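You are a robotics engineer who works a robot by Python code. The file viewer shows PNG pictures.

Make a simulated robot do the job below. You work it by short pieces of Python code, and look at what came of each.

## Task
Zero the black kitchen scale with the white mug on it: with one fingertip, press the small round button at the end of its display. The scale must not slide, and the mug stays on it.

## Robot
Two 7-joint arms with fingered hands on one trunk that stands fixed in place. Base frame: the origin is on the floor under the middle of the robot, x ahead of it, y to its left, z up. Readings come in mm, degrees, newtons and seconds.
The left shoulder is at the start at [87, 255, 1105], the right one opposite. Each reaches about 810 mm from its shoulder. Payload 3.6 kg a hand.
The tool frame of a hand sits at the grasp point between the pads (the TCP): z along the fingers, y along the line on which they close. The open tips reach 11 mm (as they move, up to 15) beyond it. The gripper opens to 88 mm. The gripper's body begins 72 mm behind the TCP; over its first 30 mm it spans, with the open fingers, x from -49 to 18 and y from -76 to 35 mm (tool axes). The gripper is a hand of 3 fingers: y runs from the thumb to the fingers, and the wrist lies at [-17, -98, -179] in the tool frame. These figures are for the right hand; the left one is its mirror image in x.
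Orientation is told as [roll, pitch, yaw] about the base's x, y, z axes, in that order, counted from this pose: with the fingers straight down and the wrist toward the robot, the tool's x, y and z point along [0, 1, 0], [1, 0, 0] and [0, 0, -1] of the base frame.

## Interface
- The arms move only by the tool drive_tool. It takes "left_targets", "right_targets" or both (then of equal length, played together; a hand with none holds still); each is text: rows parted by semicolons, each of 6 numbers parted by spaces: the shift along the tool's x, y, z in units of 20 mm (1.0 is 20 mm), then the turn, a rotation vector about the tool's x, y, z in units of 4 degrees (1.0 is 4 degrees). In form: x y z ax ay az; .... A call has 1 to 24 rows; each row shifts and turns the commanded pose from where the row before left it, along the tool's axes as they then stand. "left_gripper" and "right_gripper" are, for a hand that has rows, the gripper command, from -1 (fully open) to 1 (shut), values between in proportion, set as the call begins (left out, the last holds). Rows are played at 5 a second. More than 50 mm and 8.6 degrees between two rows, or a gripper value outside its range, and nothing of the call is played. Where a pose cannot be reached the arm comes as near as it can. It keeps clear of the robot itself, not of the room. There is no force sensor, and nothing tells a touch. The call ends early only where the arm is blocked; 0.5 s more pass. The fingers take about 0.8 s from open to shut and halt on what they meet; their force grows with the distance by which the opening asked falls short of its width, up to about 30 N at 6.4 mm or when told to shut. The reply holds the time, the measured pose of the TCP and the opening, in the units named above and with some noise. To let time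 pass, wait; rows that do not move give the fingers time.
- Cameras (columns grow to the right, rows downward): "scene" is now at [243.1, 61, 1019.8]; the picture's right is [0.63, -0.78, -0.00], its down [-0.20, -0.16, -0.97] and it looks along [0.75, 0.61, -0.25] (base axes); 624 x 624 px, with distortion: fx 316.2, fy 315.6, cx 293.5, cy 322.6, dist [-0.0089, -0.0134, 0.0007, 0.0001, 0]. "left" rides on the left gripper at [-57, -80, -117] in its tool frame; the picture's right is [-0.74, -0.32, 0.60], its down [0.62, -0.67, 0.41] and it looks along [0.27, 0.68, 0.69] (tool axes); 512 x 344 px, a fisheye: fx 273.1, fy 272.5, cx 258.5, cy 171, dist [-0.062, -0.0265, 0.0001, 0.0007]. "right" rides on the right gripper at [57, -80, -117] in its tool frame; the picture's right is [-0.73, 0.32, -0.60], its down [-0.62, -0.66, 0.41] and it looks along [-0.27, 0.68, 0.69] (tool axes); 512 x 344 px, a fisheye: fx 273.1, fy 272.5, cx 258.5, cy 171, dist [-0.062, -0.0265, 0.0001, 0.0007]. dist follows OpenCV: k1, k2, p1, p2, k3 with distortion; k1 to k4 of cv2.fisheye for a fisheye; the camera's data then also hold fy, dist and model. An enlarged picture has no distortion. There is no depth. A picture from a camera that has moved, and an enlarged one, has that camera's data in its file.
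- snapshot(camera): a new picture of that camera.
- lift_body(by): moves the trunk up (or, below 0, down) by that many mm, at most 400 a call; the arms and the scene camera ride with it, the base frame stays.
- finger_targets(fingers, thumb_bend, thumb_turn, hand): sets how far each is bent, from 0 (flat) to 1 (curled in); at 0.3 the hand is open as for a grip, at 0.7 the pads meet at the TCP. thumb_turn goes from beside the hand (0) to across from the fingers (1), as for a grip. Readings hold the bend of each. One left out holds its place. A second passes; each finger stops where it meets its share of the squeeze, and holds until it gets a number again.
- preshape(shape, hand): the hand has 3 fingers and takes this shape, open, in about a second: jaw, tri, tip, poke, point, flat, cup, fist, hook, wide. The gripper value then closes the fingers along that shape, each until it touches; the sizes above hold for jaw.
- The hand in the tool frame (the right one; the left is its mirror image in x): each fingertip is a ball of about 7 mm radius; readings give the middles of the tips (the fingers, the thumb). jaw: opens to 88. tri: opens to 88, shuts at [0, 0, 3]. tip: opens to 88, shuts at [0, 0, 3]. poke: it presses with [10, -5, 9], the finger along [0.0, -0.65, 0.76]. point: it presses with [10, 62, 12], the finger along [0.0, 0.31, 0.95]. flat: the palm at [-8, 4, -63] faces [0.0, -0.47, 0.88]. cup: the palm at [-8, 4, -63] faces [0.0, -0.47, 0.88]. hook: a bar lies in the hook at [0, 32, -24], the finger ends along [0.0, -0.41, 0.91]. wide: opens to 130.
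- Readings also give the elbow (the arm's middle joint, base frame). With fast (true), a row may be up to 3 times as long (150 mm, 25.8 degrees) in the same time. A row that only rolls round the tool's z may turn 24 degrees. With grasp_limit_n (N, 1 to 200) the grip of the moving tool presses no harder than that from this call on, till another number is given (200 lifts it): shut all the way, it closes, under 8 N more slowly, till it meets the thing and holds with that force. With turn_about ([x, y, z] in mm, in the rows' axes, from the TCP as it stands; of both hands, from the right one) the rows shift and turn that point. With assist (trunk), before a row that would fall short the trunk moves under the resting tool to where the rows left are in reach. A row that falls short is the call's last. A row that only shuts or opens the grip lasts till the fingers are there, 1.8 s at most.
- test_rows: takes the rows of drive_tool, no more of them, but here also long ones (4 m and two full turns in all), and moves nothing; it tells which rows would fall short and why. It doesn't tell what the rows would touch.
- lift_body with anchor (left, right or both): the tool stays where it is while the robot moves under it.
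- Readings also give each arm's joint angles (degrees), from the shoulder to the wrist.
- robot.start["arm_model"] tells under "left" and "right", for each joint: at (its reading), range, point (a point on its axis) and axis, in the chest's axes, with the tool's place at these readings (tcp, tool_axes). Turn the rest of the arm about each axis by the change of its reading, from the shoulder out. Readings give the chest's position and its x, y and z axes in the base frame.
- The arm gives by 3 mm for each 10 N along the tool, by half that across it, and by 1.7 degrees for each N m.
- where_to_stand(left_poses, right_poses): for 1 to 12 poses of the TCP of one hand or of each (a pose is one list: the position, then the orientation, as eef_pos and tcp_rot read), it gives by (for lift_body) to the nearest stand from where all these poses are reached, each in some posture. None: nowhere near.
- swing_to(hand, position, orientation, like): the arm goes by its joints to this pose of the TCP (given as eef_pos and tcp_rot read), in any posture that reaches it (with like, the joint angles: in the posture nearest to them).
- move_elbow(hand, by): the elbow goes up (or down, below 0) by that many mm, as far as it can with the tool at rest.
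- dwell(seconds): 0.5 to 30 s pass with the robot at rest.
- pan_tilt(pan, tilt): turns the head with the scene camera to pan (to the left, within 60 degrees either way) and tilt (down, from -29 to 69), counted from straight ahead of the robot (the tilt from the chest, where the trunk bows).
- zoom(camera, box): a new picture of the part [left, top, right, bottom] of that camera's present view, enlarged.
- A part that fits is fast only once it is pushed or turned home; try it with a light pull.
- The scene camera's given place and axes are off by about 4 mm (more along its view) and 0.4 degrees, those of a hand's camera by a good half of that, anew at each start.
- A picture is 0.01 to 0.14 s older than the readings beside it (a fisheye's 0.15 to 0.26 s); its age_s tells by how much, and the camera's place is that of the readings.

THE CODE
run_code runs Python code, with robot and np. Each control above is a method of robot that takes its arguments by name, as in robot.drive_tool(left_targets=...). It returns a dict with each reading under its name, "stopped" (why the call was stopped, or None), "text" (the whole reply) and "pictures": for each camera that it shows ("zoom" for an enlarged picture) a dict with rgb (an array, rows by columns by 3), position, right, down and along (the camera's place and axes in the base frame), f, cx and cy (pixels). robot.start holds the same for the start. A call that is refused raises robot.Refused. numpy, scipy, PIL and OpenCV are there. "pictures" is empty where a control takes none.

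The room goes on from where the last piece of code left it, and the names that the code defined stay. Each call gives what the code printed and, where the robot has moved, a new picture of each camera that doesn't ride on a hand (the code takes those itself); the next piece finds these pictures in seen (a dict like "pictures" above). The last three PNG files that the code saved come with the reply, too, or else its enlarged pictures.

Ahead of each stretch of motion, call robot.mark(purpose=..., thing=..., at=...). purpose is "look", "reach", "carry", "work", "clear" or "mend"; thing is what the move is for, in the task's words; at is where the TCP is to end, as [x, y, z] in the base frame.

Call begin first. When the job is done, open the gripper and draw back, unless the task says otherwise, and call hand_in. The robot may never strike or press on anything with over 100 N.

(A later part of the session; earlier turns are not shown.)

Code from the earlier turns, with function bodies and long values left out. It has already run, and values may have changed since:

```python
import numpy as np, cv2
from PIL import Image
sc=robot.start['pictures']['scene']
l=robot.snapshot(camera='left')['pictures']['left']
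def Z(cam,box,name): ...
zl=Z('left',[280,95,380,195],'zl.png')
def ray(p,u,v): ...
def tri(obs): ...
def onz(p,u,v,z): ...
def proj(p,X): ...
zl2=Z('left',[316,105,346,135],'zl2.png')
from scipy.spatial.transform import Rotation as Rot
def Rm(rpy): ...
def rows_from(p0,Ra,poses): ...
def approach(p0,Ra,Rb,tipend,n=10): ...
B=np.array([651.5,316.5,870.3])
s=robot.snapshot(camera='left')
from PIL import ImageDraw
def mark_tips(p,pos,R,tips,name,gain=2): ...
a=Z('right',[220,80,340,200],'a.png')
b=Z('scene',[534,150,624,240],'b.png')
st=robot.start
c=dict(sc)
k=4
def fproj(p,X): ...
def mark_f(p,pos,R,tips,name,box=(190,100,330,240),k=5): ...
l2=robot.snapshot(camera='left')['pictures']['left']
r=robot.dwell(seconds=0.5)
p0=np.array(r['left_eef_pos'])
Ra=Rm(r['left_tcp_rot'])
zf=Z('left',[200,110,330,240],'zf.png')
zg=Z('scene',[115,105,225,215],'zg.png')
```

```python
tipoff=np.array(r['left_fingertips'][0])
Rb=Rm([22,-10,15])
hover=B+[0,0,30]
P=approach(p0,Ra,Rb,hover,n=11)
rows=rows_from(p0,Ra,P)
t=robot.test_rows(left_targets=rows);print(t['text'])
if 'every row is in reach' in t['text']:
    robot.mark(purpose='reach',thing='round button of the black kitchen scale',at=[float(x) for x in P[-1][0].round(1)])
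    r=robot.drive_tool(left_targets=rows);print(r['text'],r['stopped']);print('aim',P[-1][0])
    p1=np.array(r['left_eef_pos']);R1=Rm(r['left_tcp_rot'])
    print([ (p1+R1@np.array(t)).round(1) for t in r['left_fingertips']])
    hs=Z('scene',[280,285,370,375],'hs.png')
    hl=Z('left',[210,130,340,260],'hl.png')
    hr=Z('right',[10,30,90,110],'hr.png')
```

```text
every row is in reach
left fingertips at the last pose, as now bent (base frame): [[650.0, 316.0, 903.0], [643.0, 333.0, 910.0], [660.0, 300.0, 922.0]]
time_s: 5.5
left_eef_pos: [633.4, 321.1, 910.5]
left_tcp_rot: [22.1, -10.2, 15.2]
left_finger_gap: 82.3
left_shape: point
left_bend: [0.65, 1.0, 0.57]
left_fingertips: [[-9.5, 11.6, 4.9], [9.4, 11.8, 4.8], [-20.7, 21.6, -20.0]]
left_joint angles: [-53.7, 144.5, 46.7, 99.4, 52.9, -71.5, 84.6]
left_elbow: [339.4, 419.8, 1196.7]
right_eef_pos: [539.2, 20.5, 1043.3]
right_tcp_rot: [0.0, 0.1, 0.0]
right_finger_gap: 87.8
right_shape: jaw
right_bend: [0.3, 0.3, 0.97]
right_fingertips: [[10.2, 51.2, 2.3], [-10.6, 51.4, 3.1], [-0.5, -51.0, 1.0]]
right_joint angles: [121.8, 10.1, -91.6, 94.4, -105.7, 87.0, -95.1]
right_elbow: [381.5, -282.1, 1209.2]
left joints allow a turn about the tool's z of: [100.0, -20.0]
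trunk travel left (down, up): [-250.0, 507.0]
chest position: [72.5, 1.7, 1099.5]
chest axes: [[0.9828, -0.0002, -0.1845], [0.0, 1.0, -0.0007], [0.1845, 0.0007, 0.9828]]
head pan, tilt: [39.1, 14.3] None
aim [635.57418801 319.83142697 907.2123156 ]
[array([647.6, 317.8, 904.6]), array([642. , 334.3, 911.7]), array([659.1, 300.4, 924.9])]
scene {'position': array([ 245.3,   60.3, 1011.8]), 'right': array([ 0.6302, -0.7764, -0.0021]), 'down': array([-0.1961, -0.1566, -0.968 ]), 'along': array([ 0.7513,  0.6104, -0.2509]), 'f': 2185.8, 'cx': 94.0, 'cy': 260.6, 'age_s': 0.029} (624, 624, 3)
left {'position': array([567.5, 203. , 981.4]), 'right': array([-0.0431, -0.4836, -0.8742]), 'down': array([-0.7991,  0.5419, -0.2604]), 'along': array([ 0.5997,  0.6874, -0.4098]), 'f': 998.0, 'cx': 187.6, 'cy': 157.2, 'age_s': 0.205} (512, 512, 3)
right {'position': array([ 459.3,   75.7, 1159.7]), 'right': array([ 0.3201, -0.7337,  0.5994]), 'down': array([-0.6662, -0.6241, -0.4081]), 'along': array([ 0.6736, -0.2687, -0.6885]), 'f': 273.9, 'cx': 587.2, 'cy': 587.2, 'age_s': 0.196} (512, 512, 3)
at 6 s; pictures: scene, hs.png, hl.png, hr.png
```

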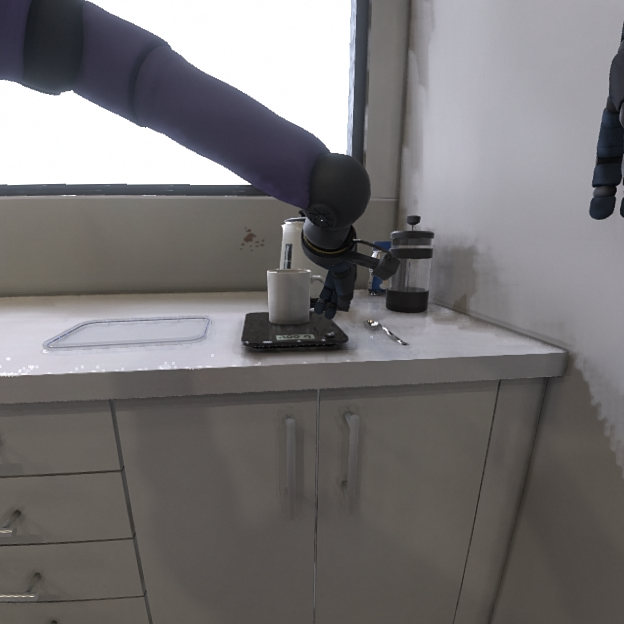

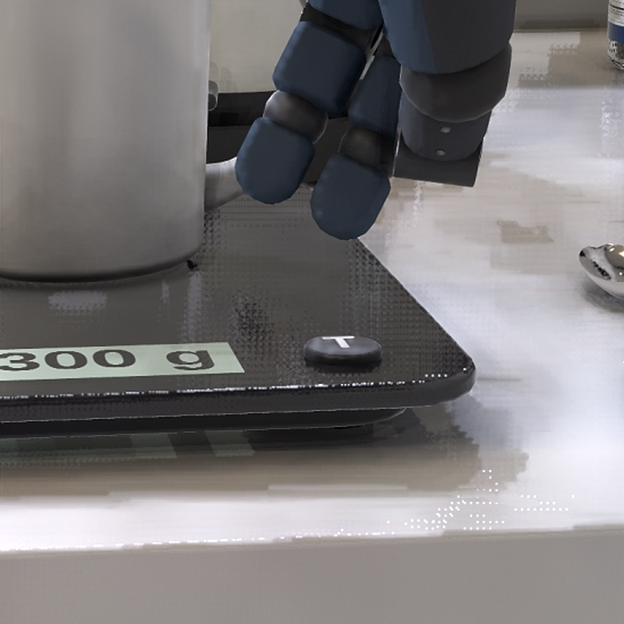

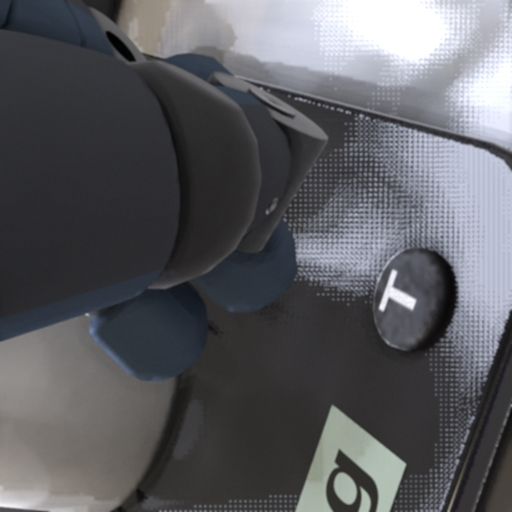

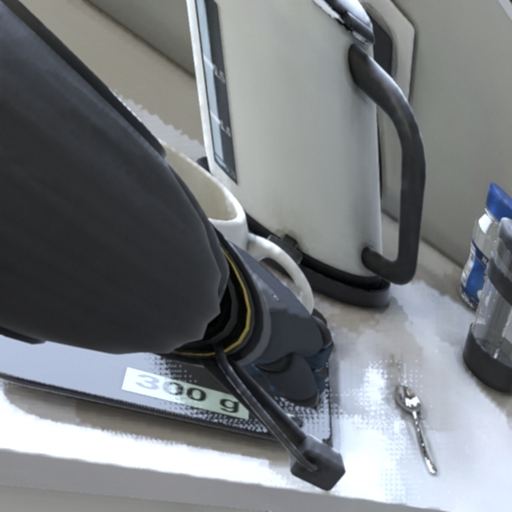

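```python
Bn,e=tri([(hs,343,345),(hl,408,299)]);print('btn',Bn,e)
Tn,e=tri([(hs,347,208),(hl,253,268)]);print('tip',Tn,e,'diff',Bn-Tn)
print('btn left only',tri([(zl2,241,260),(hl,408,299)]))
print('disp fr',tri([(hs,231,342),(hl,332,405)]),tri([(zl,188,214),(hl,332,405)]))
print('disp nr',tri([(hs,244,372),(hl,406,464)]),tri([(zl,250,210),(hl,406,464)]))
mark_tips(hs,p1,R1,r['left_fingertips'],'a.png',1.6)
mark_tips(hl,p1,R1,r['left_fingertips'],'b.png',1.6)
print(proj(hs,B),proj(hl,B))
```

```text
btn [651.5 318.  868.5] [0.8, 0.8]
tip [648.6 316.2 901.7] [1.1, 1.1] diff [  2.9   1.8 -33.2]
btn left only (array([649.1, 315.6, 871.7]), [0.1, 0.1])
disp fr (array([642.1, 343.1, 867.4]), [1.6, 1.6]) (array([640.3, 341.5, 870.8]), [0.1, 0.1])
disp nr (array([625.3, 327.2, 866.9]), [1.1, 1.1]) (array([623.4, 324.5, 870.7]), [0.1, 0.1])
[647.6 317.8 904.6] 336 191 31
[642.  334.3 911.7] 261 155 31
[659.1 300.4 924.9] 434 103 32
[647.6 317.8 904.6] 239 272 44
[642.  334.3 911.7] 152 339 43
[659.1 300.4 924.9] 176 118 48
[346.28275109 336.21467338] [409.17670005 290.96610576]
at 6 s; pictures: a.png, b.png
```

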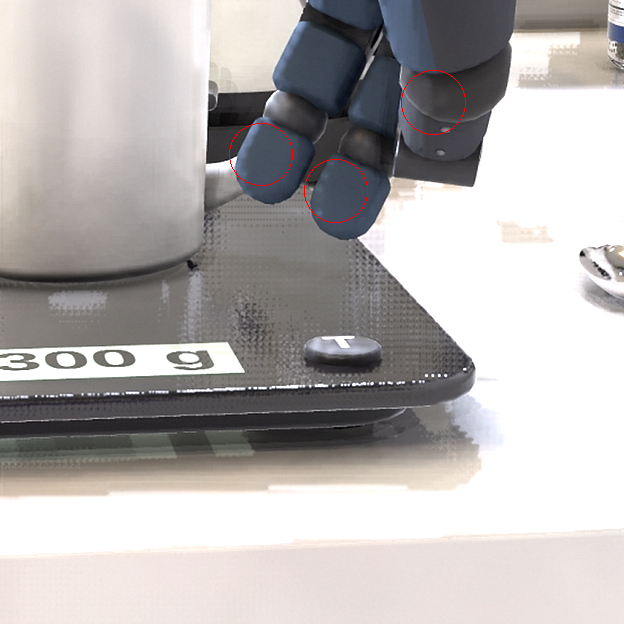

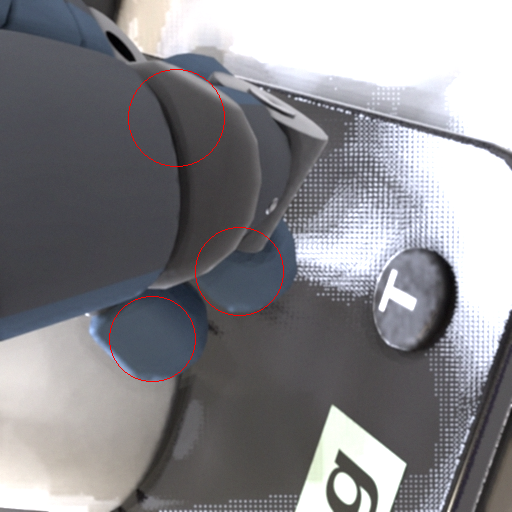

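```python
offs=[(1.2,0.8,-8),(2,1.4,-16),(2.2,1.5,-21.5),(2.2,1.5,-25),(2.2,1.5,-27.3),(2.2,1.5,-29)]
P=[(p1+np.array(o),R1) for o in offs]
rows=rows_from(p1,R1,P)
t=robot.test_rows(left_targets=rows);print(t['text'])
if 'every row is in reach' in t['text']:
    robot.mark(purpose='work',thing='round button of the black kitchen scale',at=[float(x) for x in P[-1][0].round(1)])
    r=robot.drive_tool(left_targets=rows);print(r['text'][:420],r['stopped']);print('aim',P[-1][0])
    p2=np.array(r['left_eef_pos']);R2=Rm(r['left_tcp_rot'])
    print([ (p2+R2@np.array(t)).round(1) for t in r['left_fingertips']])
    ps=Z('scene',[270,295,360,385],'ps.png')
    pl=Z('left',[210,130,340,260],'pl.png')
```

```text
every row is in reach
left fingertips at the last pose, as now bent (base frame): [[651.0, 317.0, 874.0], [645.0, 335.0, 881.0], [662.0, 300.0, 893.0]]
time_s: 7.2
left_eef_pos: [635.2, 322.1, 883.6]
left_tcp_rot: [22.1, -10.4, 15.4]
left_finger_gap: 82.3
left_shape: point
left_bend: [0.64, 1.0, 0.57]
left_fingertips: [[-9.5, 11.6, 4.9], [9.4, 11.8, 4.8], [-20.7, 21.6, -20.0]]
left_joint angles: [-57.4, 145.6, 45.8, 97.6, 50.0, -70.2, 87.6]
left_elbow: [344.2, 413.4, 1179.2]
right_eef_pos: [539.6, 19.6, 1043.2]
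right_tcp_rot: [0.0, 0.1, 0.0]
right_finger_gap: 87.8
r None
aim [635.6 322.6 881.5]
[array([649.5, 318.8, 877.7]), array([643.8, 335.4, 884.8]), array([660.9, 301.5, 898.1])]
scene {'position': array([ 244.3,   60.3, 1013.3]), 'right': array([ 0.6303, -0.7764, -0.0017]), 'down': array([-0.1953, -0.1564, -0.9682]), 'along': array([ 0.7514,  0.6106, -0.2502]), 'f': 2185.8, 'cx': 163.2, 'cy': 191.4, 'age_s': 0.039} (624, 624, 3)
left {'position': array([570. , 202.8, 954.9]), 'right': array([-0.0369, -0.4828, -0.8749]), 'down': array([-0.7984,  0.5408, -0.2647]), 'along': array([ 0.6009,  0.6888, -0.4055]), 'f': 998.0, 'cx': 187.6, 'cy': 157.2, 'age_s': 0.214} (512, 512, 3)
at 7 s; pictures: scene, ps.png, pl.png
```

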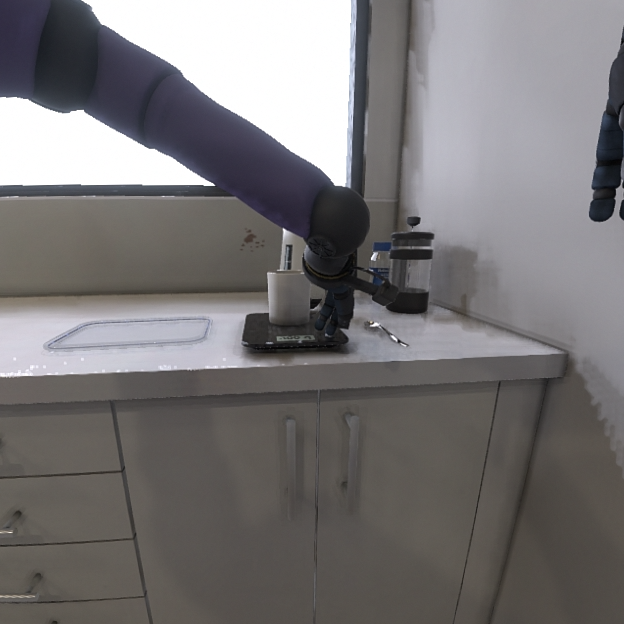

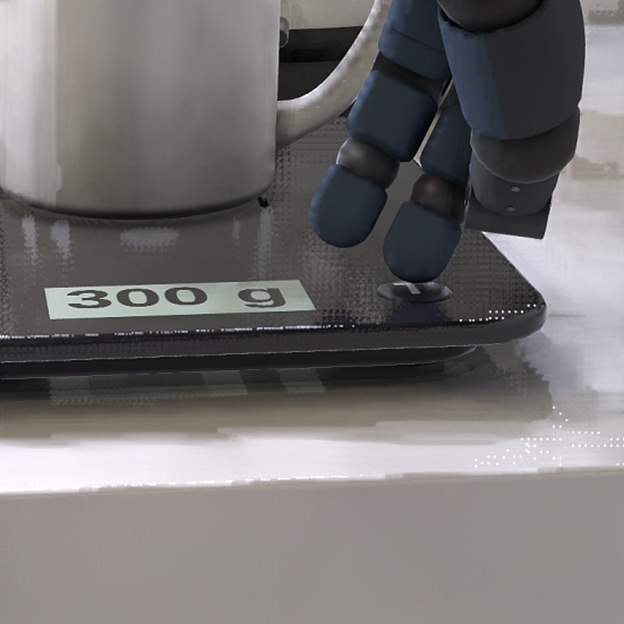

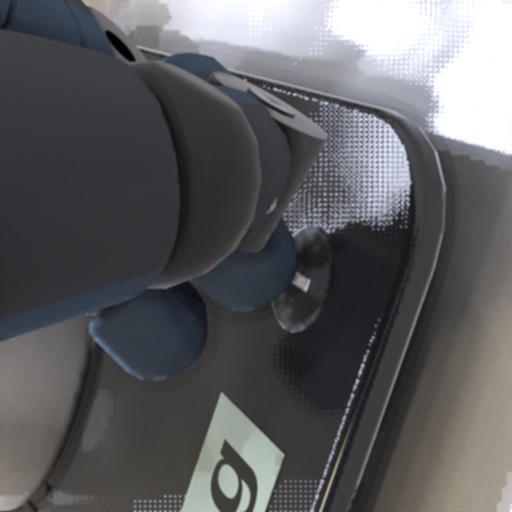

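```python
a=Z('scene',[310,315,350,355],'a.png')
b=Z('left',[255,175,315,235],'b.png')
print('disp fr',tri([(ps,300,280),(pl,222,392)]),'nr',tri([(ps,315,310),(pl,285,455)]))
print('btn',tri([(ps,414,290),(pl,301,279)]))
```

```text
scene {'position': array([ 244.3,   60.3, 1013.3]), 'right': array([ 0.6303, -0.7764, -0.0017]), 'down': array([-0.1953, -0.1564, -0.9682]), 'along': array([ 0.7514,  0.6106, -0.2502]), 'f': 4099.5, 'cx': -161.2, 'cy': 151.4, 'age_s': 0.039} (624, 624, 3)
left {'position': array([570. , 202.8, 954.9]), 'right': array([-0.0369, -0.4828, -0.8749]), 'down': array([-0.7984,  0.5408, -0.2647]), 'along': array([ 0.6009,  0.6888, -0.4055]), 'f': 1910.0, 'cx': 62.6, 'cy': 8.3, 'age_s': 0.214} (512, 512, 3)
disp fr (array([642.7, 343.5, 866.5]), [0.7, 0.7]) nr (array([625.7, 327. , 866.3]), [0.3, 0.3])
btn (array([652.3, 318.1, 866.2]), [0.2, 0.2])
at 7 s; pictures: a.png, b.png
```

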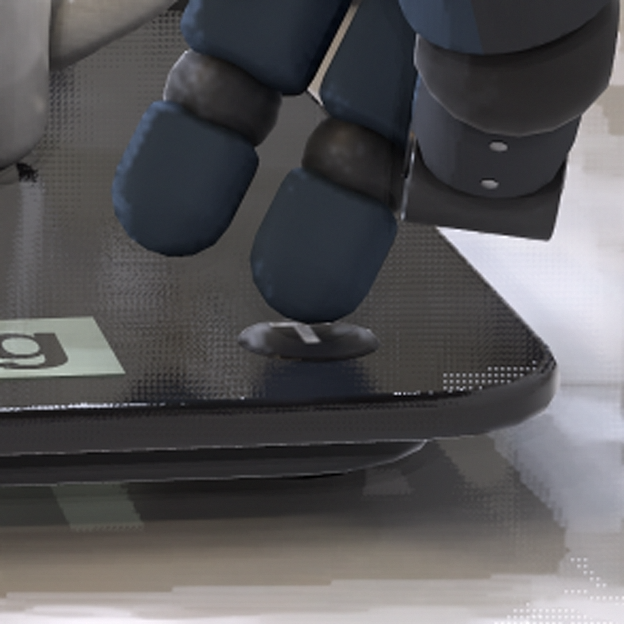

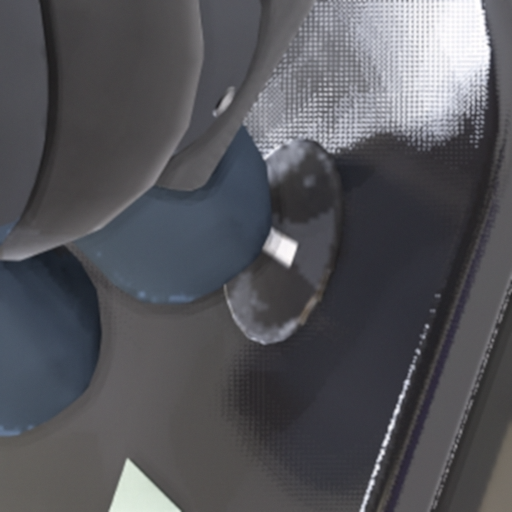

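```python
P=[(p2+np.array(o),R2) for o in [(0,0,6),(0,0,18),(-2,0,34)]]
robot.mark(purpose='clear',thing='round button of the black kitchen scale',at=[float(x) for x in (P[-1][0]+[0,0,-2]).round(1)])
r=robot.drive_tool(left_targets=rows_from(p2,R2,P));print(r['text'][:330],r['stopped'])
p3=np.array(r['left_eef_pos']);R3=Rm(r['left_tcp_rot'])
qs=Z('scene',[230,255,360,385],'qs.png')
```

```text
time_s: 8.3
left_eef_pos: [633.6, 321.4, 913.5]
left_tcp_rot: [22.1, -9.9, 15.1]
left_finger_gap: 82.3
left_shape: point
left_bend: [0.65, 1.0, 0.6]
left_fingertips: [[-9.5, 11.6, 4.9], [9.4, 11.8, 4.8], [-19.3, 20.7, -17.9]]
left_joint angles: [-53.2, 144.5, 46.5, 99.3, 53.5, -71.3, 84.2]
left_elbow: [335.1, 420.2, 1201.7]
righ None
scene {'position': array([ 245.1,   60.3, 1013. ]), 'right': array([ 0.6302, -0.7765, -0.0021]), 'down': array([-0.1961, -0.1565, -0.968 ]), 'along': array([ 0.7513,  0.6104, -0.2509]), 'f': 1512.6, 'cx': 304.6, 'cy': 324.6, 'age_s': 0.034} (624, 624, 3)
at 8 s; pictures: scene, qs.png
```

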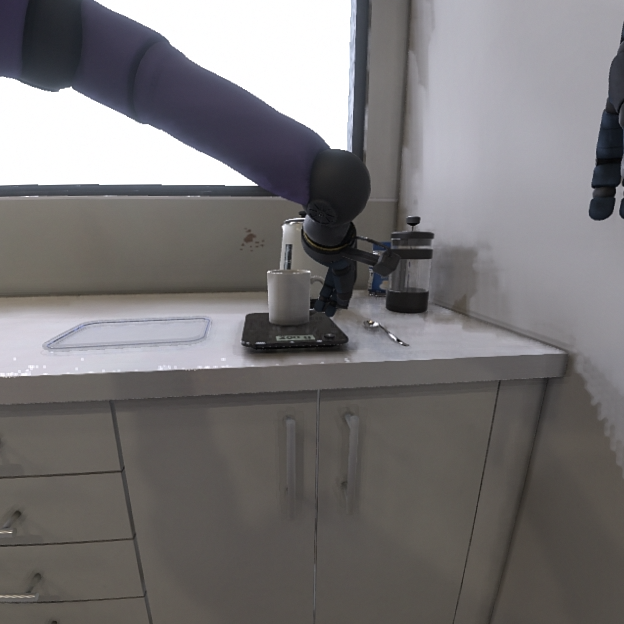

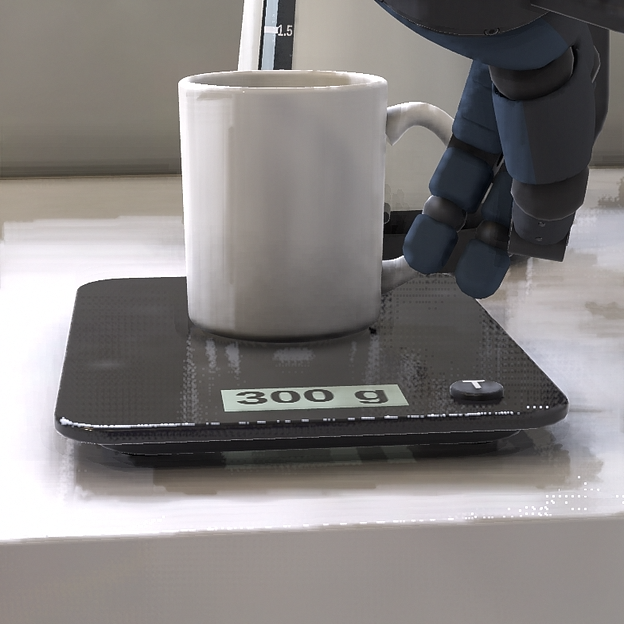

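```python
r=robot.dwell(seconds=1.5);print(r['text'][:250])
qs=Z('scene',[230,255,360,385],'qs.png')
```

```text
time_s: 9.8
left_eef_pos: [632.2, 320.9, 915.5]
left_tcp_rot: [22.1, -10.0, 15.2]
left_finger_gap: 82.3
left_shape: point
left_bend: [0.66, 1.0, 0.59]
left_fingertips: [[-9.5, 10.9, 5.0], [10.0, 10.9, 5.3], [-19.4, 21.6, -18.3]]
left_joint angles: [-
scene {'position': array([ 245.1,   60.4, 1013. ]), 'right': array([ 0.6302, -0.7764, -0.0021]), 'down': array([-0.1961, -0.1566, -0.968 ]), 'along': array([ 0.7513,  0.6104, -0.2509]), 'f': 1512.6, 'cx': 304.6, 'cy': 324.6, 'age_s': 0.028} (624, 624, 3)
at 10 s; pictures: scene, qs.png
```

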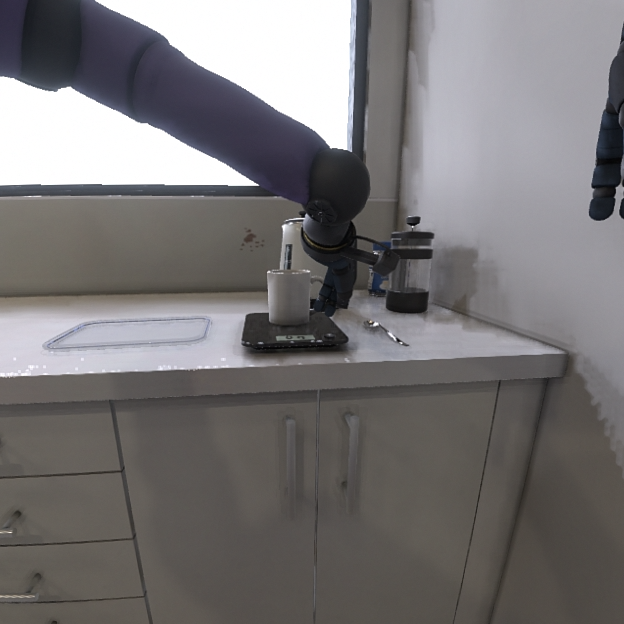

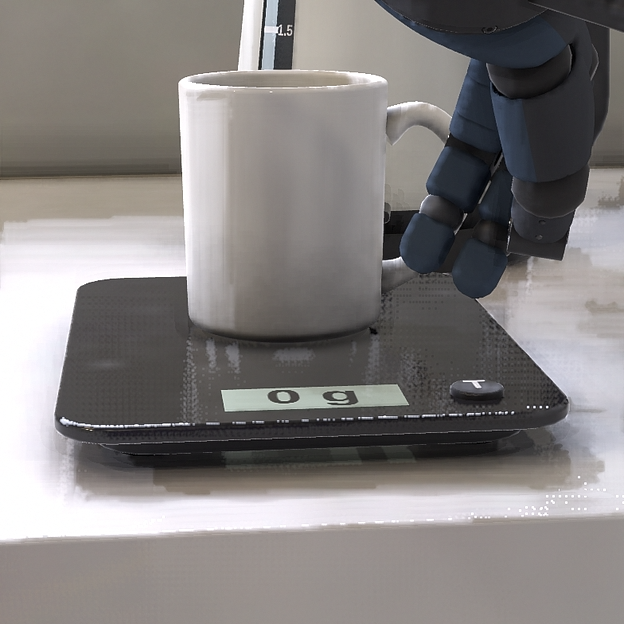

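```python
p3=np.array(r['left_eef_pos']);R3=Rm(r['left_tcp_rot'])
pe=np.array([510,350,1050.]);Re=Rm([5,0,5]);w=Rot.from_matrix(R3.T@Re).as_rotvec()
P=[];n=8
for i in range(1,n+1):
    s=i/n;s=.5*s+.5*(3*s*s-2*s**3)
    c=p3+[-35,0,85]
    P.append(((1-s)**2*p3+2*s*(1-s)*c+s*s*pe,R3@Rot.from_rotvec(w*s).as_matrix()))
rows=rows_from(p3,R3,P)
t=robot.test_rows(left_targets=rows);print(t['text'])
if 'every row is in reach' in t['text']:
    robot.mark(purpose='clear',thing='black kitchen scale',at=[float(x) for x in pe])
    r=robot.drive_tool(left_targets=rows);print(r['stopped'])
    r=robot.preshape(shape='jaw',hand='left');print(r['text'][:420])
    fs=Z('scene',[230,255,360,385],'fs.png')
    fl=Z('left',[280,95,420,235],'fl.png')
```

```text
every row is in reach
left fingertips at the last pose, as now bent (base frame): [[524.0, 341.0, 1043.0], [522.0, 361.0, 1045.0], [535.0, 330.0, 1065.0]]
None
time_s: 12.8
left_eef_pos: [512.4, 349.6, 1049.8]
left_tcp_rot: [4.9, -0.1, 5.0]
left_finger_gap: 83.3
left_shape: jaw
left_bend: [0.32, 0.33, 0.95]
left_fingertips: [[-9.7, 48.8, 4.5], [10.5, 49.1, 4.1], [-2.8, -47.5, 2.5]]
left_joint angles: [-25.0, 114.4, 51.1, 118.6, 80.9, -72.1, 54.1]
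left_elbow: [191.5, 527.9, 1208.9]
right_eef_pos: [539.2, 20.3, 1044.1]
right_tcp_rot: [0.0, 0.1, 0.0]
right_finger_gap: 87.8
rig
scene {'position': array([ 244.6,   60.7, 1013.1]), 'right': array([ 0.6302, -0.7764, -0.0015]), 'down': array([-0.1956, -0.1569, -0.968 ]), 'along': array([ 0.7514,  0.6104, -0.2508]), 'f': 1512.6, 'cx': 304.6, 'cy': 324.6, 'age_s': 0.048} (624, 624, 3)
left {'position': array([ 436.2,  275.3, 1159.1]), 'right': array([-0.2584, -0.7057, -0.6597]), 'down': array([-0.7177,  0.5973, -0.3578]), 'along': array([ 0.6465,  0.381 , -0.6609]), 'f': 790.0, 'cx': -62.5, 'cy': 278.7, 'age_s': 0.224} (512, 512, 3)
at 13 s; pictures: scene, fs.png, fl.png
```

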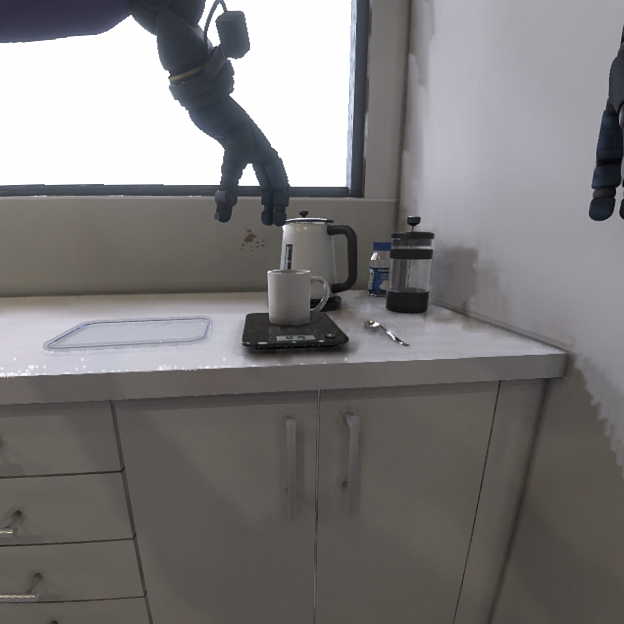

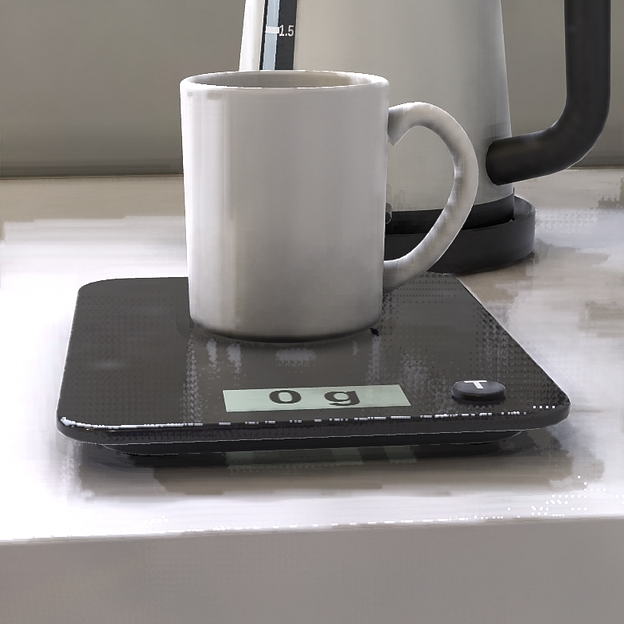

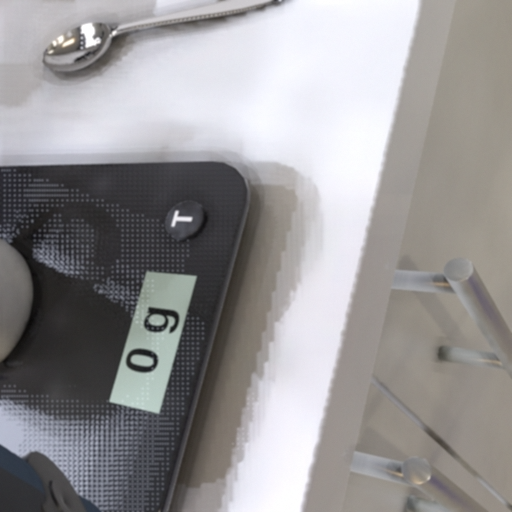

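```python
for n,a,b in (('far-left',(150,362),(109,402)),('near-left',(213,364),(159,413)),('far-right',(188,214),(146,271)),('near-right',(250,210),(197,276))):
    print(n,onz(zl,*a,870.7),onz(fl,*b,870.7))
```

```text
far-left [598.  383.6 870.7] [596.6 383.  870.7]
near-left [580.6 366.7 870.7] [580.  365.8 870.7]
far-right [640.5 341.5 870.7] [639.2 340.8 870.7]
near-right [623.2 324.5 870.7] [621.8 323.7 870.7]
at 13 s; pictures: none, as the robot has not moved
```

Request:
hand_in()

```text
Handed in.
```

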